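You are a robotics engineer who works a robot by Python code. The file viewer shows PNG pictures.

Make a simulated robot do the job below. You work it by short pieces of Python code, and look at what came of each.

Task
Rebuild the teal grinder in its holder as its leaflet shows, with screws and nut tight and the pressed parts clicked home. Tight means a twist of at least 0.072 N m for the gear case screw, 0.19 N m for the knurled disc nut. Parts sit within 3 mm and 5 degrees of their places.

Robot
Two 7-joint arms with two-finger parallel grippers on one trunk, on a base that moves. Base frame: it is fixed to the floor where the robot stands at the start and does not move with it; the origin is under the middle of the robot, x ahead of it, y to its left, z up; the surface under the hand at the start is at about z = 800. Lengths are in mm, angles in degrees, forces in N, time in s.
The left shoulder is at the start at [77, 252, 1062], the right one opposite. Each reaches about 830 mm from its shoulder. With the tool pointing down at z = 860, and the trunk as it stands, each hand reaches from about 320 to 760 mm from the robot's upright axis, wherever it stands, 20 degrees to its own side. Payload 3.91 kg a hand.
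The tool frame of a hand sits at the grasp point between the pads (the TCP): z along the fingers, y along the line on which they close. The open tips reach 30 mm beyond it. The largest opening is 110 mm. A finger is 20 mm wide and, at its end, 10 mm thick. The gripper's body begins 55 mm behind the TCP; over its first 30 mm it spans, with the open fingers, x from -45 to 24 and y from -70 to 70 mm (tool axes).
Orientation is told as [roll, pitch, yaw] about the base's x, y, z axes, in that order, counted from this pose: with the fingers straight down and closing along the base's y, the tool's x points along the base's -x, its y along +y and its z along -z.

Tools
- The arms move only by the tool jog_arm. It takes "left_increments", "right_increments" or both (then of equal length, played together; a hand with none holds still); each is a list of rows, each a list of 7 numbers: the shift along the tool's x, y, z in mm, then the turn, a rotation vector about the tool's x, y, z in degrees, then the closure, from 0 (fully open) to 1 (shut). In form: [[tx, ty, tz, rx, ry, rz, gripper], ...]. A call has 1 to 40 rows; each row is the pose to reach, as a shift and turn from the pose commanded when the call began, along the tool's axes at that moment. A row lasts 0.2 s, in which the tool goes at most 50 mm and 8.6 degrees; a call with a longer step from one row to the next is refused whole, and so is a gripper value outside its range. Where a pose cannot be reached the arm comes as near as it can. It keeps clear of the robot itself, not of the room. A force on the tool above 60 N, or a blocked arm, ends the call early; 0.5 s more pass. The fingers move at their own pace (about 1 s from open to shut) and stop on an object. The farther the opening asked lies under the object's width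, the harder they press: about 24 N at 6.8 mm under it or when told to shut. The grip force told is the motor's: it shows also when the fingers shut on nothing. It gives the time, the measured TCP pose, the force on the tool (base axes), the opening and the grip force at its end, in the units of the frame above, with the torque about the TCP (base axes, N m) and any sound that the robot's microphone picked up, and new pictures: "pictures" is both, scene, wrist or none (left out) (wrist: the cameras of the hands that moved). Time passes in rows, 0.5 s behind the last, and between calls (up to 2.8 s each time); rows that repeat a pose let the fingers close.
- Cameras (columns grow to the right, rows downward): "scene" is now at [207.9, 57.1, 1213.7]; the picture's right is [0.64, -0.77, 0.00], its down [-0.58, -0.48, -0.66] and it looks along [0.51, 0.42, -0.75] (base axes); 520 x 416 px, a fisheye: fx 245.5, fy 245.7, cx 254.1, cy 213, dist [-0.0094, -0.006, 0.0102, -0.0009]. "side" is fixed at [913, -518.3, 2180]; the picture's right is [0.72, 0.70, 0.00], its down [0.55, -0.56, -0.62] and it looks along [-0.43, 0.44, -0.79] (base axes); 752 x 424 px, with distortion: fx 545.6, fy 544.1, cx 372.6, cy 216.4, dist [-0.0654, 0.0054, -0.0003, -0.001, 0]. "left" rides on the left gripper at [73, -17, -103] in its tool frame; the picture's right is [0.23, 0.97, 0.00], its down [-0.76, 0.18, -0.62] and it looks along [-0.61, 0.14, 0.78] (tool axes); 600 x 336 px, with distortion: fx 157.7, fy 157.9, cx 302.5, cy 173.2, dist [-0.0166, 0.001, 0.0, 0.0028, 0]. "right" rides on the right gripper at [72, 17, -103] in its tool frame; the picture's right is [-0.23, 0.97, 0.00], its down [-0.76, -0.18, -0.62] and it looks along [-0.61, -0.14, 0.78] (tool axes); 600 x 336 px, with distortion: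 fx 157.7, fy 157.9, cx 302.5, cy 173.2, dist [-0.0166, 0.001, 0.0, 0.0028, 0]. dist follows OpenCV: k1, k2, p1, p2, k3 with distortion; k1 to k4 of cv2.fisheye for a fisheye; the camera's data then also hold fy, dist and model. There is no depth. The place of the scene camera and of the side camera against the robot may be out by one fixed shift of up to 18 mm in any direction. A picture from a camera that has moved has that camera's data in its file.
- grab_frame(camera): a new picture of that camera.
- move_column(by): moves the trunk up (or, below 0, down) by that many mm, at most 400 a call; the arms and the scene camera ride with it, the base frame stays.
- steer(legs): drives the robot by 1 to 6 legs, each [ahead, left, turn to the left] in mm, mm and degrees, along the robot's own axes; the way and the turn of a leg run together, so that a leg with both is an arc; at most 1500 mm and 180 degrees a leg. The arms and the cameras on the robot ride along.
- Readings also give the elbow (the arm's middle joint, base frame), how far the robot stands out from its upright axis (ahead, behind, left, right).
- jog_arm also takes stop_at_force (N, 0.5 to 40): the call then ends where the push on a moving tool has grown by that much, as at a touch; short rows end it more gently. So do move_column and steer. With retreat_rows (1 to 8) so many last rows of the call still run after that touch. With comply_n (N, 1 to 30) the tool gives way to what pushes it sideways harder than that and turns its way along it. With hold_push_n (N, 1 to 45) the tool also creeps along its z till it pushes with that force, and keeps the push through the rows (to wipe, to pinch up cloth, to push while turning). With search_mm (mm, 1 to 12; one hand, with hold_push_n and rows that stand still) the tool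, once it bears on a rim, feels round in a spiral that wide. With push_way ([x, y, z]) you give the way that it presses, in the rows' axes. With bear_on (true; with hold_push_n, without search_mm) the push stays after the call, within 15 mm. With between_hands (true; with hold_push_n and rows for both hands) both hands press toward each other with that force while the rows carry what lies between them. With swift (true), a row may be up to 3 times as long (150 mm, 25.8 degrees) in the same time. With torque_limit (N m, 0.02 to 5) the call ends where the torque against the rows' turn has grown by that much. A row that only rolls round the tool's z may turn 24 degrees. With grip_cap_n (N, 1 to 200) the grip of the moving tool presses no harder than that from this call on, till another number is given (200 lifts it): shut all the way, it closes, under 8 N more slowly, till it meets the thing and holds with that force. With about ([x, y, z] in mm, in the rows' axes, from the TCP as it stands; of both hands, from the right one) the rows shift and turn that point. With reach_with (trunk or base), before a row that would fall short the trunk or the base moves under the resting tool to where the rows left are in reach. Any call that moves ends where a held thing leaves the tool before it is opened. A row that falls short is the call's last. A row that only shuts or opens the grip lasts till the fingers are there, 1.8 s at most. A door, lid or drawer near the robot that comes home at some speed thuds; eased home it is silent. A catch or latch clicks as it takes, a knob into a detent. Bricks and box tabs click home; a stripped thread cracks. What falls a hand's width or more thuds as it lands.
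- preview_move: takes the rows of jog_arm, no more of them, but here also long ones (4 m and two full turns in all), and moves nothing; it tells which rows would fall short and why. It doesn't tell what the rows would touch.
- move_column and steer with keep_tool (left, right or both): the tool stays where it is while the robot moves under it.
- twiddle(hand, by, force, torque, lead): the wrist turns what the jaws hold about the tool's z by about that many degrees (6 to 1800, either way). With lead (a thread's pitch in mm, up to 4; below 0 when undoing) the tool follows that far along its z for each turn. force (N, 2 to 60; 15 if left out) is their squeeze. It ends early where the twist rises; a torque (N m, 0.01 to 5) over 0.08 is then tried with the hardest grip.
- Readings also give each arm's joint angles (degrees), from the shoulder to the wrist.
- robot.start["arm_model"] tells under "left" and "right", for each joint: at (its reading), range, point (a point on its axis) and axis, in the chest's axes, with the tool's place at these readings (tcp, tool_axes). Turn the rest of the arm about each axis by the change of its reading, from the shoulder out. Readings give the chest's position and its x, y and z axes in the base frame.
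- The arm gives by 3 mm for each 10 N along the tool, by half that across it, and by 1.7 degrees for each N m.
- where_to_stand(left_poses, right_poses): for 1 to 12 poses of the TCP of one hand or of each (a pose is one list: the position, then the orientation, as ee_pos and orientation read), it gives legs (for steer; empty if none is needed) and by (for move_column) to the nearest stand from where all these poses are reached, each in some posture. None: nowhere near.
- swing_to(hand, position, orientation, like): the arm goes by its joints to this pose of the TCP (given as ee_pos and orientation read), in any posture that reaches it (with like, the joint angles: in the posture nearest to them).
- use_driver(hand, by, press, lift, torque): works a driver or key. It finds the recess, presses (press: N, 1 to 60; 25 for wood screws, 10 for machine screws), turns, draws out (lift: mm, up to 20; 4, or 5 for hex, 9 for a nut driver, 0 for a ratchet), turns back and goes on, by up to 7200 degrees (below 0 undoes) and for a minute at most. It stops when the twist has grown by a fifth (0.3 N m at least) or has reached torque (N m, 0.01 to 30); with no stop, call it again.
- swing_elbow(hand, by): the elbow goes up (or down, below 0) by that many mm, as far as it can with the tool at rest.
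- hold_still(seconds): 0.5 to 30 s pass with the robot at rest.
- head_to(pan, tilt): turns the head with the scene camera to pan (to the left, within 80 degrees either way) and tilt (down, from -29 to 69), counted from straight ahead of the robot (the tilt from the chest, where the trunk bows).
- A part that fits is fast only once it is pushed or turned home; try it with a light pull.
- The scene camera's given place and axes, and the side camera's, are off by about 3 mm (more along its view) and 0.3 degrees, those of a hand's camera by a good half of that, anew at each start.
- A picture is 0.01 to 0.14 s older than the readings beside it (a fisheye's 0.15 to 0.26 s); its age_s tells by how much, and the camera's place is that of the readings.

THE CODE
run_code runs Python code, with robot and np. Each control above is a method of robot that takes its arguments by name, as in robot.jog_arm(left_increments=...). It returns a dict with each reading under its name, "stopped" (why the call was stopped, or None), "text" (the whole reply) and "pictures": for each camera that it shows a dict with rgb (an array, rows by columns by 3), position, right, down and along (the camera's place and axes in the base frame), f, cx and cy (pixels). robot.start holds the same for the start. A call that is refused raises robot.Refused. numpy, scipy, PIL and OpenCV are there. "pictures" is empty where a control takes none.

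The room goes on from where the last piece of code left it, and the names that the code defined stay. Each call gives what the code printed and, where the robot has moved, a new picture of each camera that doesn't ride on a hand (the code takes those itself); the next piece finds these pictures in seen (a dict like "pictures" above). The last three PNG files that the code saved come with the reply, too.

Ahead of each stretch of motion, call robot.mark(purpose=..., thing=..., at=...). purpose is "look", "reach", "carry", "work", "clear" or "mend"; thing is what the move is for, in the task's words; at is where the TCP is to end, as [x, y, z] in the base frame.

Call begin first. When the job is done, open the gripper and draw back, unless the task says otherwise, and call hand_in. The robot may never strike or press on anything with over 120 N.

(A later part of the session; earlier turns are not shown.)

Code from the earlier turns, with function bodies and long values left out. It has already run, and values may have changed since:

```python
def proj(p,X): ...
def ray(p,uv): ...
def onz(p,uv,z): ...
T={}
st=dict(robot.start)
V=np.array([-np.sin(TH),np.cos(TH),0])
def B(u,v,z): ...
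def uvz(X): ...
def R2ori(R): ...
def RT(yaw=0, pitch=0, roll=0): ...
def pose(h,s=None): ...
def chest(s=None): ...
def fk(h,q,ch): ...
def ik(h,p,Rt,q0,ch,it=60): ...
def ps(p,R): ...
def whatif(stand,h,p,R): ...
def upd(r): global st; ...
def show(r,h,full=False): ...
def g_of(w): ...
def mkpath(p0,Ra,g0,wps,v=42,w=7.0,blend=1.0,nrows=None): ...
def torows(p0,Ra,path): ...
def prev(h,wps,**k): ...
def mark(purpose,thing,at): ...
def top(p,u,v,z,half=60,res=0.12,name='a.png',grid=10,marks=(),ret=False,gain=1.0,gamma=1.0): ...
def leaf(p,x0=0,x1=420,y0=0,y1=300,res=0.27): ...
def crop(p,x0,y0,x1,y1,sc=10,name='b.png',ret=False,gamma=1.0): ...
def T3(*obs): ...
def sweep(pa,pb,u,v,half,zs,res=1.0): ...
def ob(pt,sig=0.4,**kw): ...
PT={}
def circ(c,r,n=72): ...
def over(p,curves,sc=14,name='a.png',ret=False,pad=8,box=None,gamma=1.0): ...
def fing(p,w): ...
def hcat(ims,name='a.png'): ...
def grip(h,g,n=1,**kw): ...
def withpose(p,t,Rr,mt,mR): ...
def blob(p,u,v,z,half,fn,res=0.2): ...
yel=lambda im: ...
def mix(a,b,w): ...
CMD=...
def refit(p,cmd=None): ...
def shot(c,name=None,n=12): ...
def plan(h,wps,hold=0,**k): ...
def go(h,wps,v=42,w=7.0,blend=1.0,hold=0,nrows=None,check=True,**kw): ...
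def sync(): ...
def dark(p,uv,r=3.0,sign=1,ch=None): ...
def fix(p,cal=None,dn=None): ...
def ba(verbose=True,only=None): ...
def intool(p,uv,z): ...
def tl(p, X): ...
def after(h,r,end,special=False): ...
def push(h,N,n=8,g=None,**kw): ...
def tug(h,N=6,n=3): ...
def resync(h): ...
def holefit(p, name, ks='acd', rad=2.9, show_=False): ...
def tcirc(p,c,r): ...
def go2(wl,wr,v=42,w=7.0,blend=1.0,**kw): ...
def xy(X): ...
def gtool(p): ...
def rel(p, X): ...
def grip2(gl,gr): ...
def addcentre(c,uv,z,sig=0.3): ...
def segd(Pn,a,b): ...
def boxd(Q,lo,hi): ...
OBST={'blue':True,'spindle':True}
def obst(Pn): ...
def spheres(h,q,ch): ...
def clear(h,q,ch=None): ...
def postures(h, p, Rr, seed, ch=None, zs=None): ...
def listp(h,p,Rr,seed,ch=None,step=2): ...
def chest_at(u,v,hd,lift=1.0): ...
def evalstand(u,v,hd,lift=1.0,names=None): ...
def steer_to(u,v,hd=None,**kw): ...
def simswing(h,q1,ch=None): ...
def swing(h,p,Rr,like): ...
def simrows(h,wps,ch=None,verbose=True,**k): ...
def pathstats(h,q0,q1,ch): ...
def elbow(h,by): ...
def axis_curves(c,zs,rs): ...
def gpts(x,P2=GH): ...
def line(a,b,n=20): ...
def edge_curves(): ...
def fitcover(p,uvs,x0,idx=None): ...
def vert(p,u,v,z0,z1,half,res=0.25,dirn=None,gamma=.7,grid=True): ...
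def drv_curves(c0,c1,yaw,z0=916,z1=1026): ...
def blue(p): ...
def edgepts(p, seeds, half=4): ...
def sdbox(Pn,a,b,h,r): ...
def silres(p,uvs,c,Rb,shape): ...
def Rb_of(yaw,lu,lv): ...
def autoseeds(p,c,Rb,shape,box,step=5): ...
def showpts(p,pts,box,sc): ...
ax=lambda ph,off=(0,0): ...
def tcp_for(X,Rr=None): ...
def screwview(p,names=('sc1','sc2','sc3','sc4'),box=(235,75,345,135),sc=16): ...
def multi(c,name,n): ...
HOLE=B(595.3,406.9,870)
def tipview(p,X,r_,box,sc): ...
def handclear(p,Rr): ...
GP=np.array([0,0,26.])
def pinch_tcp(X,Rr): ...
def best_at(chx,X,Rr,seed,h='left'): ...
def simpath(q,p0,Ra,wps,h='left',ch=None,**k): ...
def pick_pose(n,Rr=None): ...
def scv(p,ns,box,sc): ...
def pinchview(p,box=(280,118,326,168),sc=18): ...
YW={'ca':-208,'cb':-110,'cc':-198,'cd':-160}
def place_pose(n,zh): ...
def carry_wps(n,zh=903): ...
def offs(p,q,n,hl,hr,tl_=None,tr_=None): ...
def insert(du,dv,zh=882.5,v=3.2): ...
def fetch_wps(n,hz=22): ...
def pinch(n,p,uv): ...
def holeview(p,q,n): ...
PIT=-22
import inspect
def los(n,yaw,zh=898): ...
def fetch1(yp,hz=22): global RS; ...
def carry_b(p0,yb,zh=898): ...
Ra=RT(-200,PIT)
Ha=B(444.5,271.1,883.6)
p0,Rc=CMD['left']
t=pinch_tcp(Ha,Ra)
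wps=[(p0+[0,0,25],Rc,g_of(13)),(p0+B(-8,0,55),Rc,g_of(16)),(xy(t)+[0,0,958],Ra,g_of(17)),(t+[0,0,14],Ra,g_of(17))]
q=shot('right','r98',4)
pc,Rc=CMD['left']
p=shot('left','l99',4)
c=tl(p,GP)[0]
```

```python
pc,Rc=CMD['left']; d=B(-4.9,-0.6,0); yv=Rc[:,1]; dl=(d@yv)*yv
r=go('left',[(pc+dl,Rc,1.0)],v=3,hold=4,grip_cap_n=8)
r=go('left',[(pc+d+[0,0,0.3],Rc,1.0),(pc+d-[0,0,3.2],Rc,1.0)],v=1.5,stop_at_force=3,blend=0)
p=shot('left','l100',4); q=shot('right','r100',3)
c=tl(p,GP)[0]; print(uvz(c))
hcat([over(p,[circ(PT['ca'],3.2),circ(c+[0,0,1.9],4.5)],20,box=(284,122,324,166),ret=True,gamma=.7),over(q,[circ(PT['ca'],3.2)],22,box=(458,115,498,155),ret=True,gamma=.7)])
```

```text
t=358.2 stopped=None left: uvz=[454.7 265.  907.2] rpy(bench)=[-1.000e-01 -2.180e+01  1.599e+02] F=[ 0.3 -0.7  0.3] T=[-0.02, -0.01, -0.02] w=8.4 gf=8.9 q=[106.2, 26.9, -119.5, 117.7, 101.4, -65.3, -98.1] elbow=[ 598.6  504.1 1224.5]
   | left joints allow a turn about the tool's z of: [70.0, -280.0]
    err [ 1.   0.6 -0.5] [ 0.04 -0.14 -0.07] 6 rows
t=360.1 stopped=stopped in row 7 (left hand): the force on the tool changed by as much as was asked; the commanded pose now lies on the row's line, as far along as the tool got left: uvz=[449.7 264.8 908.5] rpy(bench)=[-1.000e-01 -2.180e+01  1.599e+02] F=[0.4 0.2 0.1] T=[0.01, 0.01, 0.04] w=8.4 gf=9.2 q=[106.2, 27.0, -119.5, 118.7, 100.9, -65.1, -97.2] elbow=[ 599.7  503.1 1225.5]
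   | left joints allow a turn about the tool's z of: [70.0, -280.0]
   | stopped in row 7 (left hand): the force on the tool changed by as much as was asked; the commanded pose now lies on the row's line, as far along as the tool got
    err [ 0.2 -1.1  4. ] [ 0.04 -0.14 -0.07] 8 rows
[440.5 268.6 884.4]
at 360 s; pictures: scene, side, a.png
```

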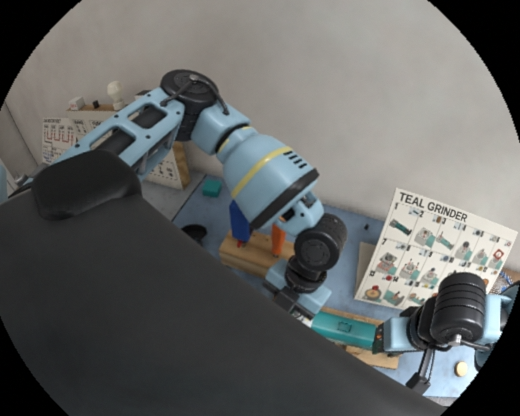

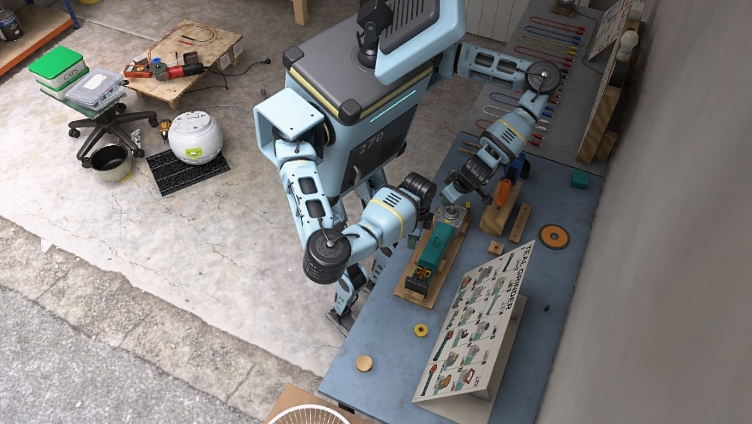

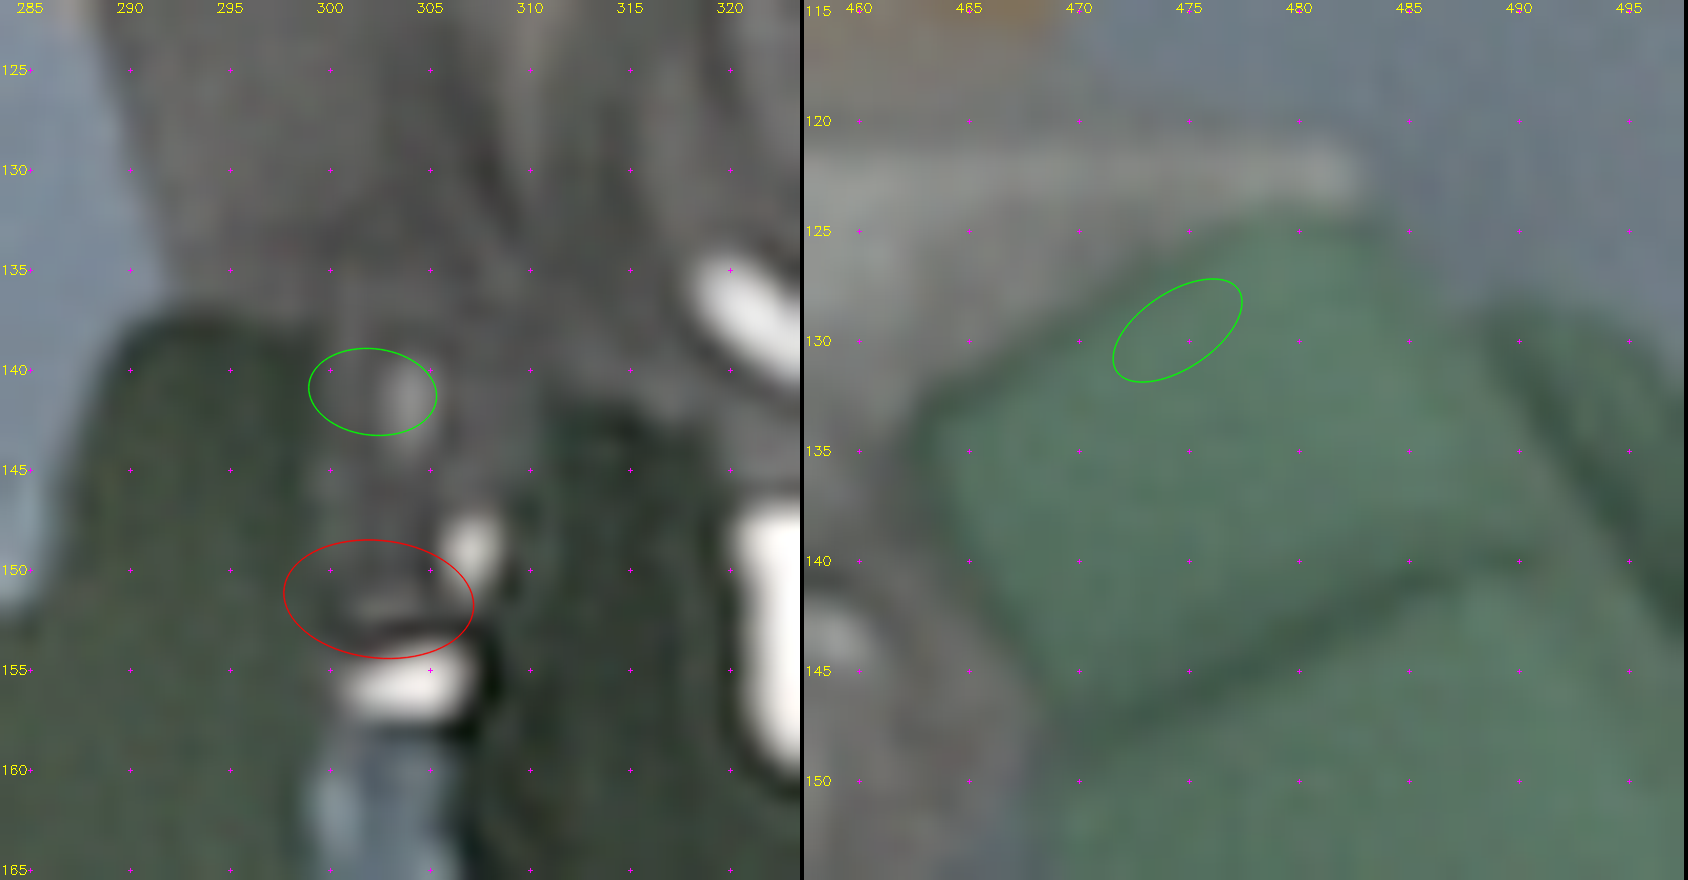

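```python
pc,Rc=CMD['left']; print(uvz(pc),uvz(pc+Rc@GP))
r=go('left',[(pc+B(-3.0,0.2,0.5),Rc,1.0),(pc+B(-1.7,0.2,0.3),Rc,1.0),(pc+B(-1.7,0.2,-3.6),Rc,1.0)],v=1.3,stop_at_force=3.5,blend=0)
p=shot('left','l101',5)
c=tl(p,GP)[0]; print(uvz(c),uvz(CMD['left'][0]+Rc@GP))
hcat([over(p,[circ(PT['ca'],3.2),circ(c+[0,0,1.9],4.5)],20,box=(284,122,324,166),ret=True,gamma=.6)])
```

```text
[449.7 264.8 908.5] [440.7 268.2 884.4]
t=362.0 stopped=None left: uvz=[447.7 264.  905.8] rpy(bench)=[-1.000e-01 -2.200e+01  1.599e+02] F=[ 0.6  1.3 -0.6] T=[0.03, 0.01, 0.02] w=8.4 gf=9.2 q=[105.8, 26.7, -119.6, 118.6, 100.4, -64.9, -96.8] elbow=[ 598.2  504.9 1222.2]
   | left joints allow a turn about the tool's z of: [70.0, -280.0]
    err [-0.3 -1.   0.9] [0.  0.2 0. ] 9 rows
[438.8 267.8 881.2] [438.9 268.1 881. ]
at 362 s; pictures: scene, side, a.png
```

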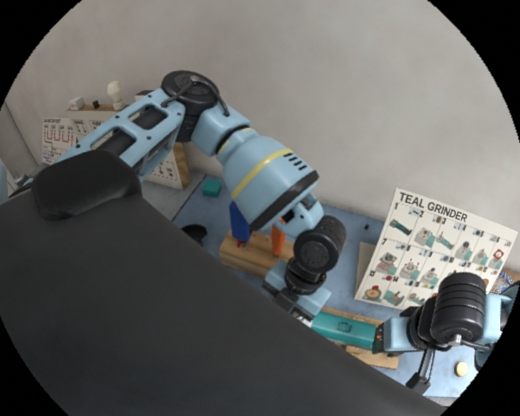

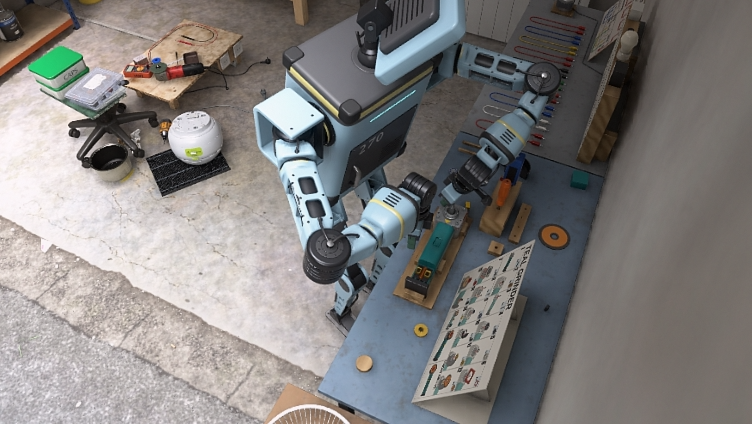

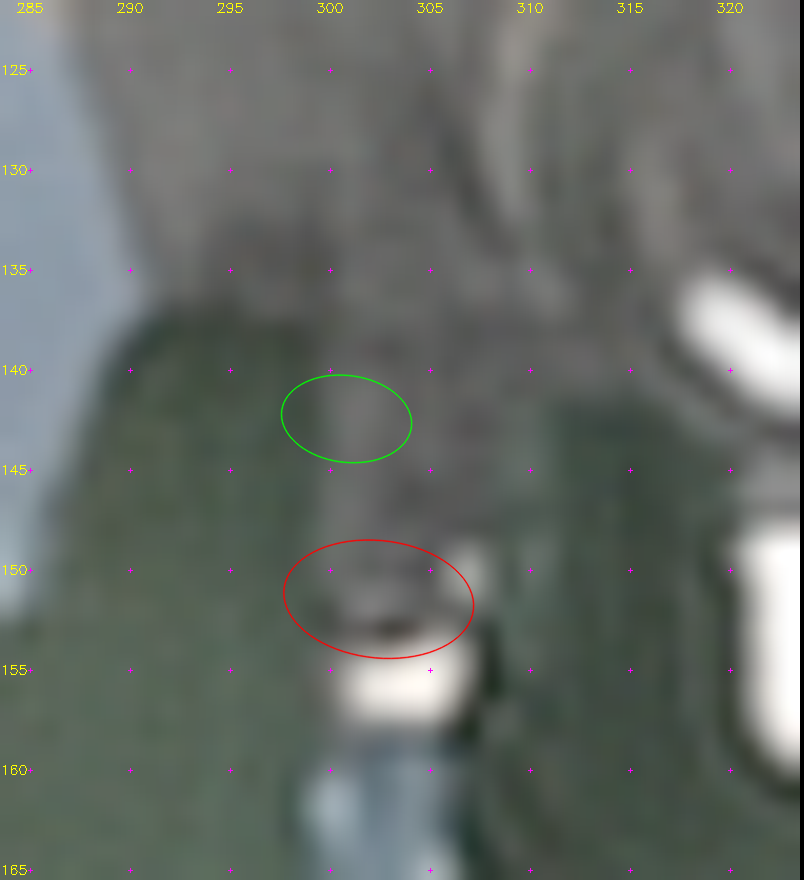

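```python
p0,Rc=CMD['left']
print(OBST['blue'] if 'blue' in OBST else None)
sv=OBST.copy()
for yw in(-180,-90,0):
    Rr=RT(yw)
    w=[(p0+[0,0,30],Rc,g_of(14)),(p0+B(0,10,95),Rc,g_of(25)),(B(500,340,1075),RT((-200+yw)/2,-8),g_of(50)),(B(600,407.2,1075),Rr,g_of(56))]
    s=simpath(st['left_joint angles'],p0,Rc,w); print(yw,'hover',np.round(s[0]),s[1],s[2:])
    qq=s[0]; pp=w[-1][0]
    for nm,X in[('grip',B(600,407.2,971.5)),('up',B(600,407.2,1060)),('a',B(439.3,270.3,1052)),('c',B(501.3,208.5,1052)),('b',B(500.7,270.1,1052)),('d',B(439.5,208.3,1052))]:
        s=simpath(qq,pp,Rr,[(X,Rr,1.0)]); qq=s[0]; pp=X; print('   ',nm,np.round(s[0]),s[1][:3],s[2:])
```

```text
True
-180 hover [ 133.   63. -116.  126.  100.  -82. -102.] (51, 'orange', 'cam', (np.float64(448.0), np.float64(265.0), np.float64(907.0))) (np.float64(0.2), 1300)
    grip [ 121.   61. -123.  125.   86.  -71.  -99.] (-1, 'blue', 'body') (np.float64(0.1), 1265)
    up [ 131.   63. -117.  126.   98.  -81. -101.] (4, 'blue', 'body') (np.float64(0.1), 1295)
    a [ 128.   31. -109.  140.   98.  -70.  -56.] (86, 'blue', 'body') (np.float64(0.2), 1340)
    c [ 125.   25. -109.  122.  101.  -72.  -68.] (146, 'blue', 'body') (np.float64(0.2), 1330)
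    b [ 127.   36. -111.  132.   99.  -72.  -70.] (114, 'blue', 'body') (np.float64(0.3), 1329)
    d [ 126.   20. -107.  130.  101.  -70.  -56.] (118, 'blue', 'body') (np.float64(0.1), 1340)
-90 hover [ 140.   61. -125.  126.  102.  -78.  -13.] (51, 'orange', 'cam', (np.float64(448.0), np.float64(265.0), np.float64(907.0))) (np.float64(0.2), 1320)
    grip [ 128.   59. -131.  125.   88.  -66.   -9.] (-1, 'blue', 'body') (np.float64(0.1), 1286)
    up [ 138.   61. -126.  126.  100.  -77.  -12.] (4, 'blue', 'body') (np.float64(0.1), 1316)
    a [ 134.   28. -115.  140.  100.  -64.   33.] (85, 'blue', 'body') (np.float64(0.2), 1369)
    c [ 130.   23. -114.  122.  104.  -67.   20.] (145, 'orange', 'body') (np.float64(0.2), 1356)
    b [ 133.   33. -117.  132.  102.  -67.   19.] (123, 'orange', 'body') (np.float64(0.3), 1356)
    d [ 132.   18. -112.  130.  103.  -64.   33.] (125, 'orange', 'body') (np.float64(0.1), 1368)
0 hover [ 146.   59. -132.  126.  104.  -74.   76.] (51, 'orange', 'cam', (np.float64(448.0), np.float64(265.0), np.float64(907.0))) (np.float64(0.2), 1341)
    grip [ 133.   56. -138.  125.   90.  -62.   81.] (-1, 'blue', 'body') (np.float64(0.1), 1306)
    up [ 145.   58. -134.  126.  102.  -72.   77.] (4, 'blue', 'body') (np.float64(0.1), 1337)
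    a [ 140.   26. -120.  140.  103.  -59.  121.] (84, 'blue', 'body') (np.float64(0.2), 1395)
    c [ 135.   21. -119.  122.  107.  -62.  109.] (135, 'blue', 'body') (np.float64(0.2), 1378)
    b [ 138.   31. -122.  132.  104.  -62.  108.] (105, 'blue', 'body') (np.float64(0.0), 1379)
    d [ 137.   16. -116.  130.  106.  -59.  121.] (109, 'blue', 'body') (np.float64(0.1), 1392)
at 362 s; pictures: none, as the robot has not moved
```

```python
print([j['range'] for j in robot.start['arm_model']['left']['joints']] if 'joints' in robot.start['arm_model']['left'] else robot.start['arm_model']['left'].keys())
p0,Rc=CMD['left']; RD=RT(-180)
mark('clear','gear case screw',p0+[0,0,40])
grip('left',g_of(14),grip_cap_n=200)
wps=[(p0+[0,0,30],Rc,g_of(14)),(p0+B(0,10,95),Rc,g_of(25)),(B(500,340,1075),RT(-190,-8),g_of(50)),(B(600,407.2,1072),RD,g_of(56))]
mark('reach','electric screwdriver',B(600,407.2,971.5))
r=go('left',wps)
p=shot('left','l102',3); q=shot('right','r102',5)
sq=lambda u,v,z,h=20: np.array([B(u+a*h,v+b*h,z) for a,b in[(-1,-1),(1,-1),(1,1),(-1,1),(-1,-1)]])
hcat([over(p,[sq(600,407.2,1026),sq(597.5,407,930),circ(HOLE,5)],7,box=(240,70,370,200),ret=True,gamma=.7),over(q,[circ(PT[n]+[0,0,10],4.5) for n in('ca','cb','cc','cd')],9,box=(385,105,500,190),ret=True,gamma=.8)])
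```

```text
dict_keys(['at', 'range', 'point', 'axis', 'slides', 'tcp', 'tool_axes'])
t=362.6 stopped=None left: uvz=[447.7 263.9 905.8] rpy(bench)=[-1.000e-01 -2.200e+01  1.599e+02] F=[-0.3  0.7 -0.5] T=[0.0, -0.03, 0.02] w=14.2 gf=0.1 q=[105.7, 26.7, -119.6, 118.6, 100.4, -64.9, -96.9] elbow=[ 598.2  504.9 1222.2]
   | left joints allow a turn about the tool's z of: [70.0, -280.0]
t=365.2 stopped=None left: uvz=[ 600.6  409.5 1070.9] rpy(bench)=[   0.2   -0.4 -179.7] F=[ 0.2 -0.5 -0.3] T=[-0.02, 0.01, 0.0] w=55.8 gf=0.0 q=[129.7, 63.8, -114.6, 125.3, 98.8, -82.5, -102.0] elbow=[ 506.3  703.9 1296.3]
   | left joints allow a turn about the tool's z of: [70.0, -270.0]
    err [ 0.6  2.3 -1.1] [-0.32  0.31  0.3 ] 10 rows
at 365 s; pictures: scene, side, a.png
```

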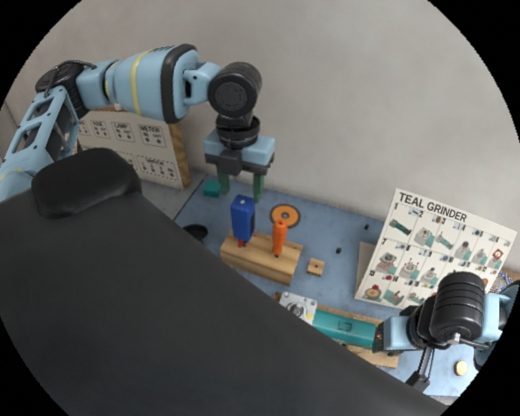

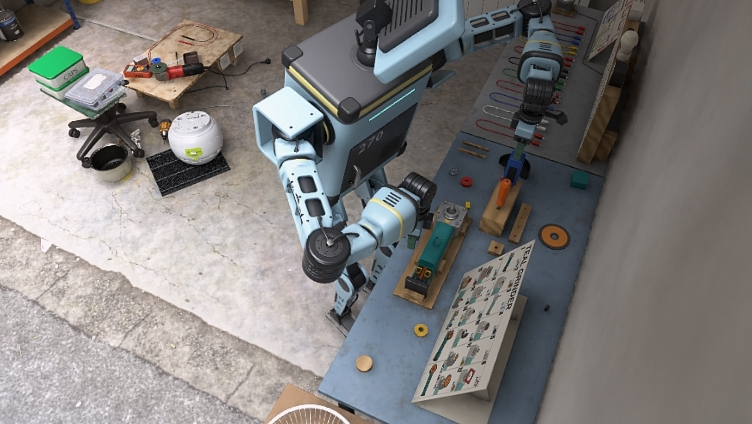

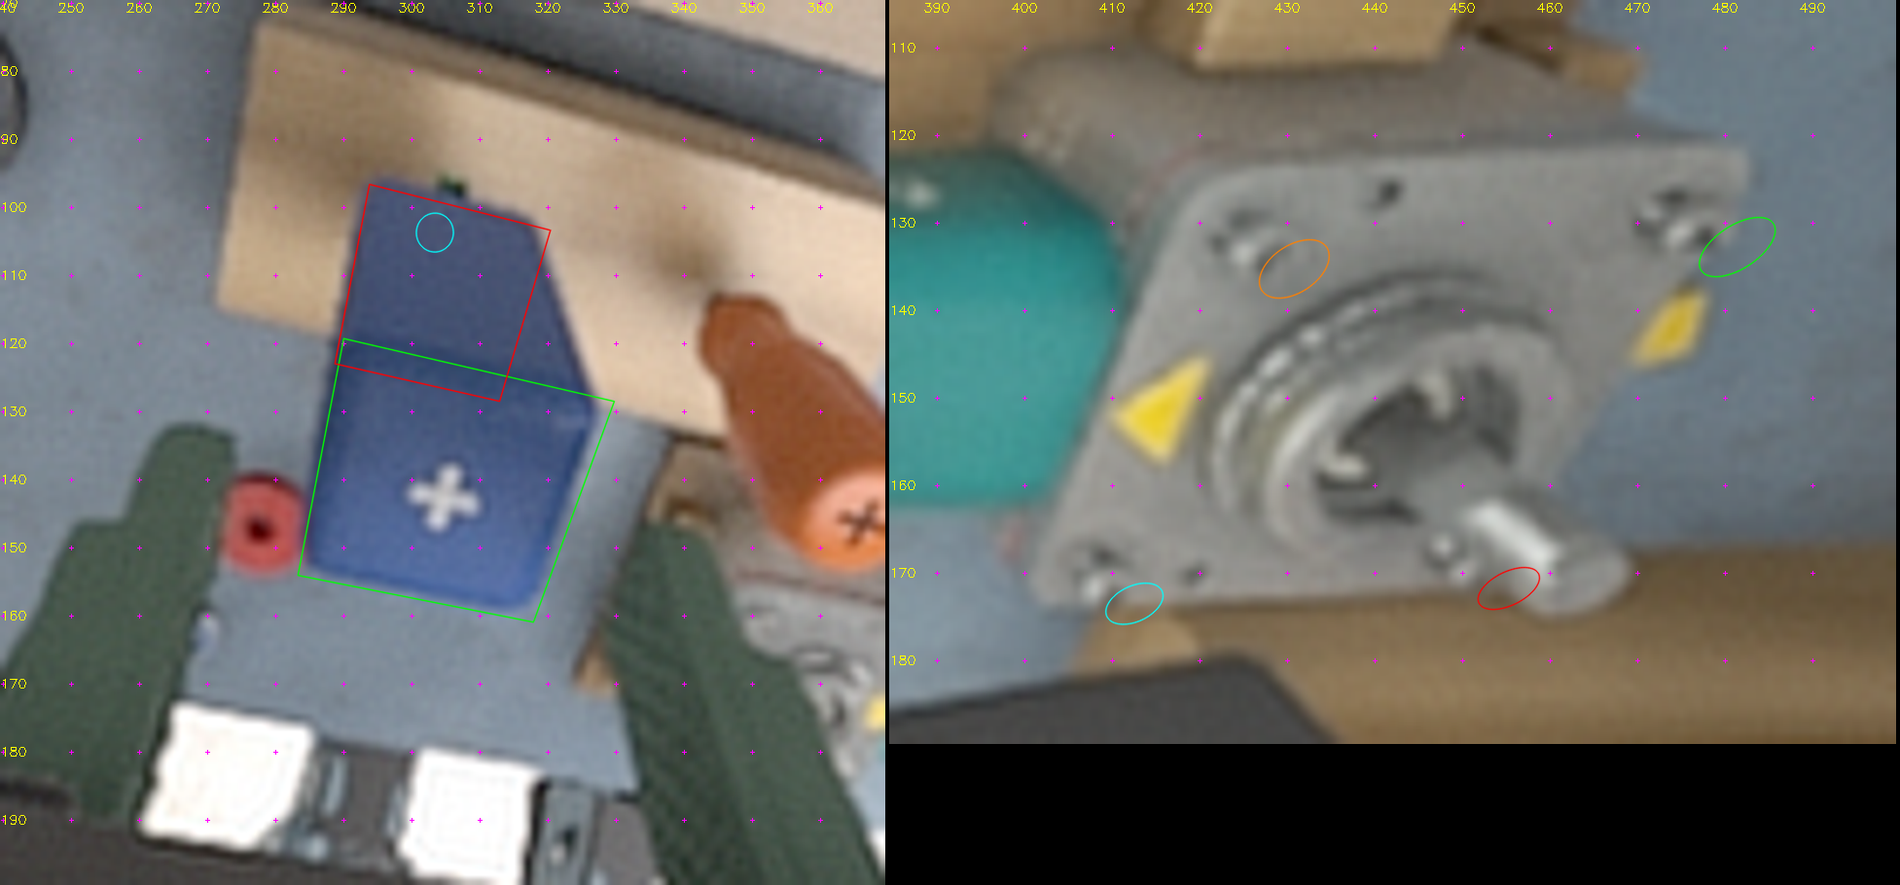

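```python
print(robot.start['arm_model']['left']['range'])
print('top',uvz(onz(p,(304.6,142.5),1026)), 'TCP in pic',uvz(tl(p,[0,0,0])[0]), uvz(CMD['left'][0]))
for c in[(305.8,96.8)]: print([uvz(onz(p,c,z)) for z in(900,920,930)])
hs=[]
for n in('ca','cb','cc','cd'):
    uv=proj(q,PT[n]+[0,0,4])[0].astype(int)
    hs.append(over(q,[circ(xy(PT[n])+[0,0,z],r) for z,r in[(872.2,3.2),(876,4.5),(880,4.5)]],20,box=(uv[0]-12,uv[1]-11,uv[0]+12,uv[1]+11),ret=True,gamma=1))
hcat(hs)
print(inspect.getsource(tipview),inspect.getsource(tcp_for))
```

```text
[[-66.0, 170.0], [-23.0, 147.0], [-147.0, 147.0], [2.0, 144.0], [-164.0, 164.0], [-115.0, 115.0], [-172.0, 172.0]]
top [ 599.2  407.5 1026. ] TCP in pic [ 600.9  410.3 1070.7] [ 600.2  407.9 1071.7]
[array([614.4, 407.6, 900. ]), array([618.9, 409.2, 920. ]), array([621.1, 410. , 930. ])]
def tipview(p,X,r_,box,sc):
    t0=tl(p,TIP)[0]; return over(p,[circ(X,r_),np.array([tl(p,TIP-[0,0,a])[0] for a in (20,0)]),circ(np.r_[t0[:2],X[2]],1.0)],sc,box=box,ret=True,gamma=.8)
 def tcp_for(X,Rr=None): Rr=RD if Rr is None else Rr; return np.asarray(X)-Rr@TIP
at 365 s; pictures: a.png
```

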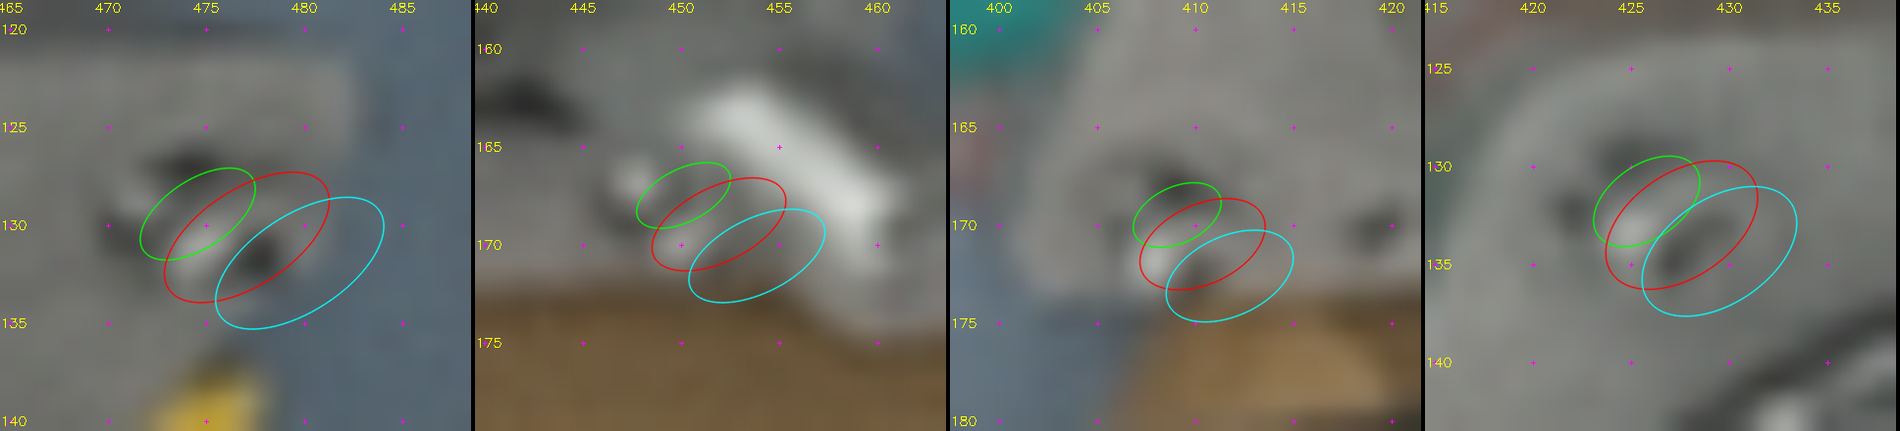

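```python
pc,_=CMD['left']; Rg=RT(-180,-1.3); ax=-Rg[:,2]
topc=xy(pc)+B(-1.5,-2.0,0)+[0,0,1026]
tg=topc-ax*54
r=go('left',[(topc+ax*25,Rg,g_of(56)),(tg+ax*8,Rg,g_of(56))],v=30)
r=go('left',[(tg,Rg,g_of(56))],v=3,stop_at_force=3)
p=shot('left','l103',3)
hcat([over(p,[np.array([tl(p,[a*20,b*20,z])[0] for a,b in[(1,-1),(1,1)]]) for z in(-50,0,30,60)]+[np.array([tl(p,[0,0,z])[0] for z in(60,100)]),circ(HOLE,5)],5,box=(210,60,400,240),ret=True,gamma=.7)])
```

```text
t=366.7 stopped=None left: uvz=[596.4 406.1 977. ] rpy(bench)=[-1.000e-01 -1.400e+00 -1.801e+02] F=[ 0.5  0.5 -0.5] T=[0.02, 0.02, -0.02] w=55.8 gf=0.1 q=[120.5, 61.4, -120.9, 124.6, 88.1, -72.2, -99.7] elbow=[ 525.4  690.  1262.8]
   | left joints allow a turn about the tool's z of: [70.0, -270.0]
    err [-1.3  0.2 -3. ] [ 0.06  0.13 -0.1 ] 6 rows
t=368.1 stopped=None left: uvz=[596.9 405.4 971.2] rpy(bench)=[   0.    -1.4 -180.1] F=[ 0.2  0.3 -0.3] T=[0.0, 0.02, 0.02] w=55.8 gf=0.0 q=[119.6, 61.1, -121.2, 124.3, 87.2, -71.4, -99.4] elbow=[ 529.4  688.6 1264.4]
   | left joints allow a turn about the tool's z of: [70.0, -270.0]
    err [-0.6 -0.5 -0.8] [-0.03  0.09 -0.1 ] 5 rows
at 368 s; pictures: scene, side, a.png
```

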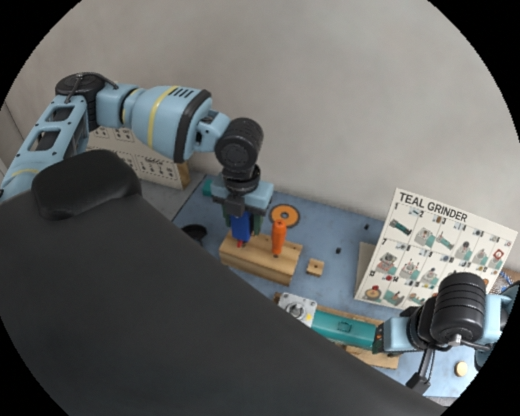

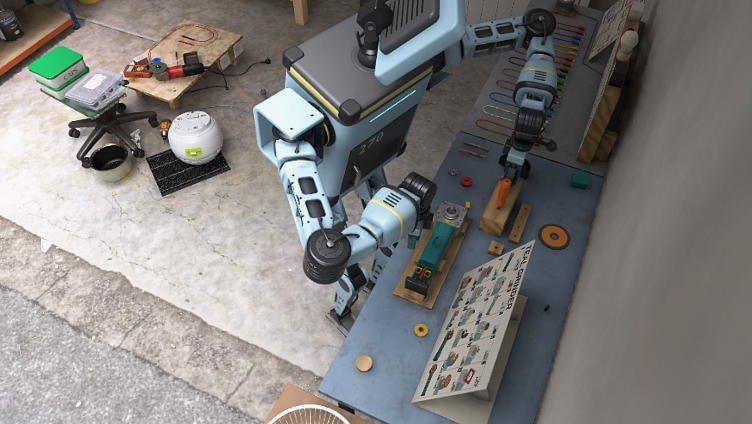

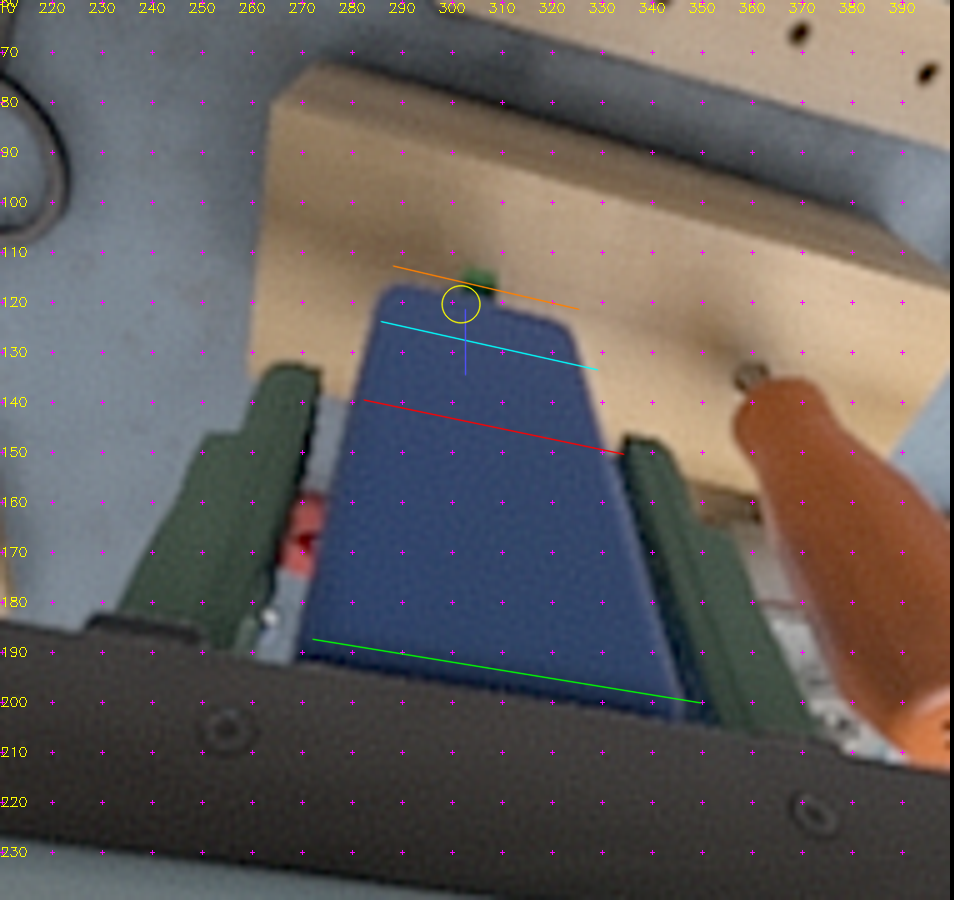

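```python
pc,Rc=CMD['left']
r=go('left',[(pc+B(0,1.6,0),Rc,g_of(48))],v=3)
r=grip('left',1.0)
pc,Rc=CMD['left']; ax=-Rc[:,2]
TIP=np.array([0,0,167.]); RD=RT(-180)
HA=xy(PT['ca'])+[0,0,880]
wps=[(pc+ax*70,Rc,1.0),(pc+ax*105,Rc,1.0),(B(520,372,1090),RD,1.0),(tcp_for(HA+[0,0,42]),RD,1.0),(tcp_for(HA+[0,0,14]),RD,1.0)]
print(simpath(st['left_joint angles'],pc,Rc,wps))
print([uvz(w[0]) for w in wps])
```

```text
t=368.9 stopped=None left: uvz=[597.2 407.2 971.6] rpy(bench)=[   0.    -1.4 -180.1] F=[ 0.3 -0.3  0.4] T=[-0.02, 0.01, -0.01] w=47.7 gf=0.1 q=[119.6, 61.5, -121.2, 124.4, 87.1, -71.4, -99.6] elbow=[ 529.   687.4 1263. ]
   | left joints allow a turn about the tool's z of: [70.0, -270.0]
    err [-0.1 -0.2 -0.2] [-0.02  0.07 -0.07] 2 rows
t=369.7 stopped=None left: uvz=[597.2 407.1 971.6] rpy(bench)=[ 1.0e-01 -1.2e+00 -1.8e+02] F=[-0.4  0.4  0.6] T=[-0.02, 0.0, -0.01] w=41.9 gf=24.3 q=[119.6, 61.5, -121.2, 124.4, 87.1, -71.4, -99.6] elbow=[ 529.   687.4 1263. ]
   | left joints allow a turn about the tool's z of: [70.0, -270.0]
(array([ 129.62785255,   30.79984503, -108.54482486,  140.04599786,
        100.45516351,  -70.59960377,  -57.02061894]), (3, 'blue', 'body', (np.float64(597.0), np.float64(407.0), np.float64(976.0))), np.float64(0.3), 1347)
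[array([ 598.9,  407.3, 1041.7]), array([ 599.7,  407.3, 1076.7]), array([ 520.,  372., 1090.]), array([ 439.3,  270.3, 1089. ]), array([ 439.3,  270.3, 1061. ])]
at 370 s; pictures: scene, side
```

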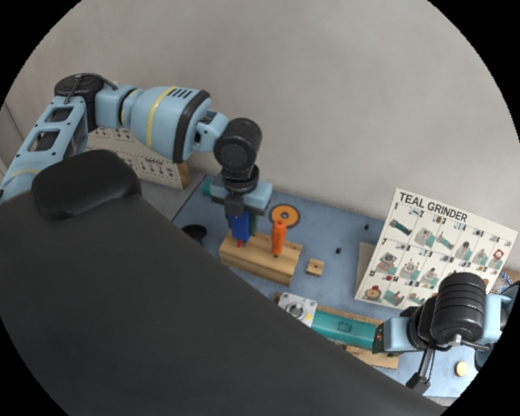

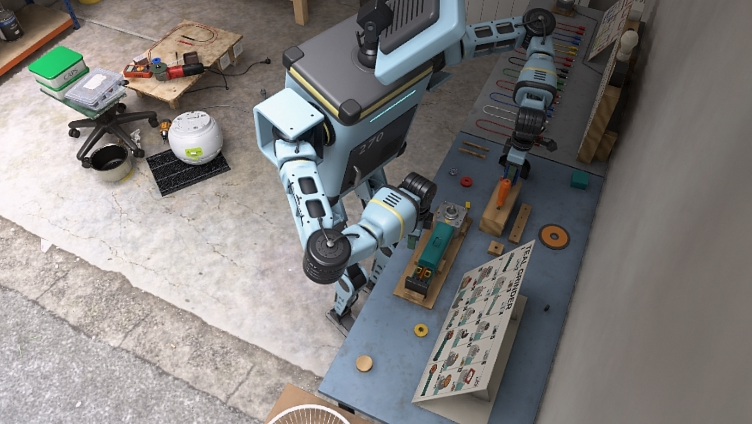

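```python
mark('carry','electric screwdriver',wps[-1][0])
r=go('left',wps,v=36)
p=shot('left','l104',5); q=shot('right','r104',5)
uv=proj(q,HA+[0,0,8])[0].astype(int); ul=proj(p,HA)[0].astype(int)
def tv2(p,q,H):
    ul=proj(p,H)[0].astype(int); uv=proj(q,H+[0,0,8])[0].astype(int); ln=np.array([tl(p,TIP-[0,0,a])[0] for a in (25,0)])
    return [over(p,[circ(H,4.5),ln],26,box=(ul[0]-15,ul[1]-13,ul[0]+15,ul[1]+19),ret=True,gamma=.8),over(q,[circ(H,4.5),ln],18,box=(uv[0]-22,uv[1]-18,uv[0]+30,uv[1]+28),ret=True,gamma=.8)]
hcat(tv2(p,q,HA))
```

```text
t=372.6 stopped=None left: uvz=[ 439.7  272.  1061.9] rpy(bench)=[ 2.000e-01  1.000e-01 -1.799e+02] F=[ 0.1 -0.3 -2.5] T=[0.03, 0.01, 0.04] w=41.9 gf=23.7 q=[129.9, 31.0, -109.2, 140.1, 100.2, -69.9, -57.2] elbow=[ 572.4  531.3 1352.3]
   | left joints allow a turn about the tool's z of: [110.0, -260.0]
    err [0.4 1.7 0.9] [-0.16 -0.16  0.1 ] 12 rows
at 373 s; pictures: scene, side, a.png
```

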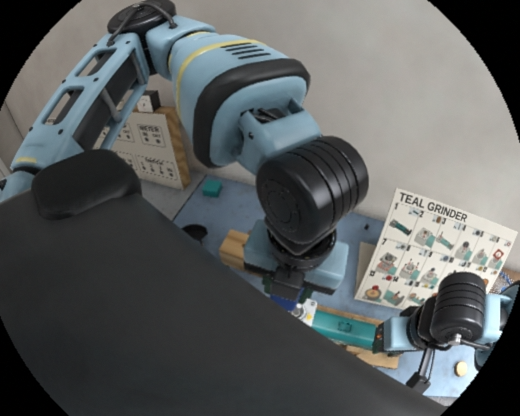

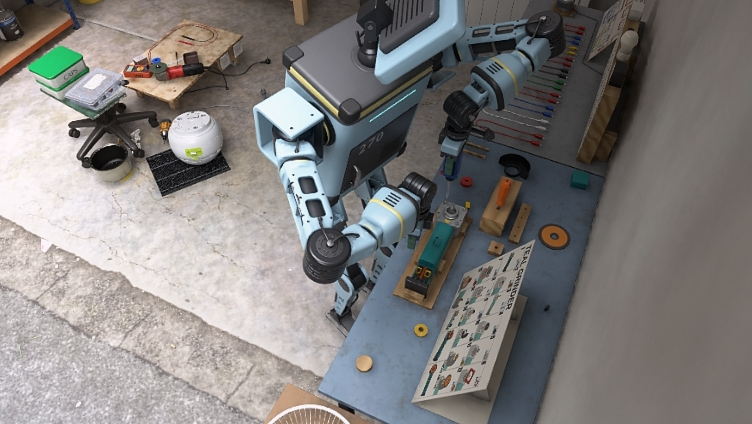

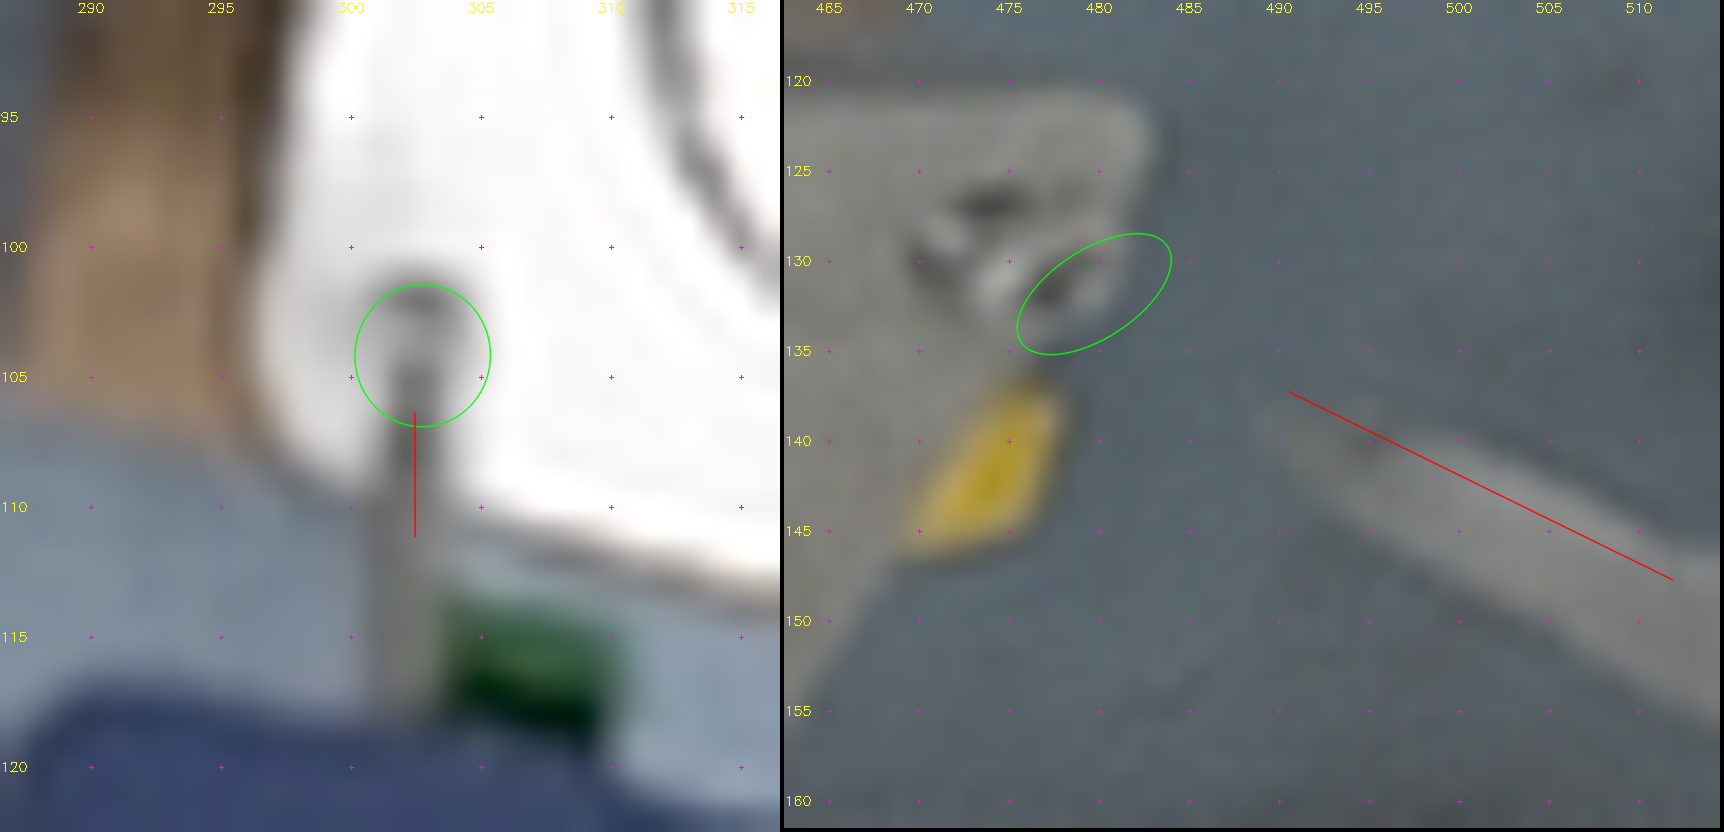

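```python
def tri2(p,a,q,b,w=(1,1)):
    A=np.zeros((3,3)); y=np.zeros(3); 
    for (pp,uv),ww in zip(((p,a),(q,b)),w):
        d=ray(pp,uv); d=np.asarray(d[1] if isinstance(d,tuple) else d).ravel(); d=d/np.linalg.norm(d); M=np.eye(3)-np.outer(d,d); A+=ww*M; y+=ww*M@pp['position']
    X=np.linalg.solve(A,y); return X,(proj(p,X)[0]-a).round(1),(proj(q,X)[0]-b).round(1)
H,e1,e2=tri2(p,(302.7,104.2),q,(478,131.3)); print('head',uvz(H),e1,e2)
T,e1,e2=tri2(p,(302.4,105.2),q,(488.7,138.6)); print('tip',uvz(T),e1,e2,'in tool',intool(p,T) if True else '')
# from the right camera alone, with v from the left
def onv(q,uv,v):
    d=np.asarray(ray(q,uv)).ravel(); s=(v-q['position']@V)/(d@V); return q['position']+s*d
print(uvz(onv(q,(478,131.3),270.3)),uvz(onv(q,(488.7,138.6),270.7)),uvz(onv(q,(512,151),270.7)))
print(uvz(tl(p,[0,0,0])[0]),uvz(CMD['left'][0]))
```

```text
head [439.1 270.  878.2] [ 0.1 -0.2] [ 0.3 -0.2]
Traceback (most recent call last):
  File "code195", line 7, in <module>
    T,e1,e2=tri2(p,(302.4,105.2),q,(488.7,138.6)); print('tip',uvz(T),e1,e2,'in tool',intool(p,T) if True else '')
                                                                                      ~~~~~~^^^^^
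TypeError: intool() missing 1 required positional argument: 'z'
at 373 s; pictures: none, as the robot has not moved
```

```python
T,e1,e2=tri2(p,(302.4,105.2),q,(488.7,138.6)); print('tip',uvz(T),e1,e2)
def onv(q,uv,v):
    d=np.asarray(ray(q,uv)).ravel(); s=(v-q['position']@V)/(d@V); return q['position']+s*d
print(uvz(onv(q,(478,131.3),270.0)),uvz(onv(q,(488.7,138.6),270.6)),uvz(onv(q,(512,151),270.6)))
o=tl(p,[0,0,0])[0]; Rp=np.array([tl(p,e)[0]-o for e in np.eye(3)]).T
print(uvz(o),uvz(CMD['left'][0]),'tip in tool',(Rp.T@(T-o)).round(1))
print(robot.use_driver.__doc__)
```

```text
tip [441.5 271.2 893.7] [ 0.2 -0.2] [ 0.4 -0.2]
[439.4 270.  877.9] [441.6 270.6 893.9] [442.2 270.6 921.9]
[ 439.5  271.4 1061.4] [ 439.4  270.8 1061.3] tip in tool [  1.9  -0.2 167.7]
None
at 373 s; pictures: none, as the robot has not moved
```

```python
TIP=np.array([1.9,-0.2,167.7])
pc,Rc=CMD['left']
mark('work','gear case screw',pc+B(-2.3,-0.8,-20))
r=go('left',[(pc+B(-2.3,-0.8,-9.5),Rc,1.0)],v=6)
r=upd(robot.use_driver(hand='left',by=3600,press=12,lift=5,torque=0.15)); print(r['text'][:1500]); resync('left'); show(r,'left')
p=shot('left','l105',4); q=shot('right','r105',5)
hcat(tv2(p,q,xy(PT['ca'])+[0,0,876]))
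```

```text
t=373.7 stopped=None left: uvz=[ 438.3  269.3 1051.7] rpy(bench)=[ 2.0e-01  1.0e-01 -1.8e+02] F=[-0.5 -0.3 -2.5] T=[-0.01, 0.01, 0.02] w=41.9 gf=24.2 q=[128.6, 30.1, -110.2, 140.3, 98.1, -69.3, -55.9] elbow=[ 573.9  525.9 1345.7]
   | left joints allow a turn about the tool's z of: [110.0, -250.0]
    err [ 1.2 -0.7 -0.1] [-0.11 -0.11 -0.03] 4 rows
time: 401.1
left_ee_pos: [327.5, 397.9, 1038.8]
left_orientation: [-0.1, -0.1, -160.8]
left_contact_force: [-0.5, 0.0, -7.2]
left_torque: [-0.06, 0.01, 0.05]
left_gripper_width: 41.9
left_gripper_force: 24.1
left_joint angles: [126.1, 29.7, -111.0, 139.9, 95.3, -69.5, -55.0]
left_elbow: [379.4, 684.2, 1332.5]
right_ee_pos: [380.8, 183.7, 963.5]
right_orientation: [-0.3, 0.1, 28.8]
right_contact_force: [0.3, 0.7, 0.3]
right_torque: [0.06, 0.0, -0.03]
right_gripper_width: 32.0
right_gripper_force: 0.1
right_joint angles: [97.2, 33.7, -97.9, 128.7, -102.1, 84.8, -112.8]
right_elbow: [382.8, -120.0, 1190.3]
trunk travel left (down, up): [-484.0, 30.0]
robot x, y, heading: [68.3, 292.8, -0.1]
stands out: [392.0, 280.0, 464.0, 477.0]
chest position: [72.7, 291.5, 1235.7]
chest axes: [[0.9687, -0.001, -0.2483], [0.001, 1.0, -0.0001], [0.2483, -0.0002, 0.9687]]
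head pan, tilt: [39.5, 49.0]
turned: 0.0
stopped: the bit climbs out: the screw is home, or wants a harder push
t=401.1 stopped=the bit climbs out: the screw is home, or wants a harder push left: uvz=[ 439.2  269.6 1038.8] rpy(bench)=[-1.000e-01 -1.000e-01 -1.798e+02] F=[-0.5  0.2 -7.2] T=[-0.06, 0.01, 0.05] w=41.9 gf=24.1 q=[126.1, 29.7, -111.0, 139.9, 95.3, -69.5, -55.0] elbow=[ 581.5  523.4 1332.5]
   | turned: 0.0
   | stopped: the bit climbs out: the screw is home, or wants a harder push
at 401 s; pictures: scene, side, a.png
```

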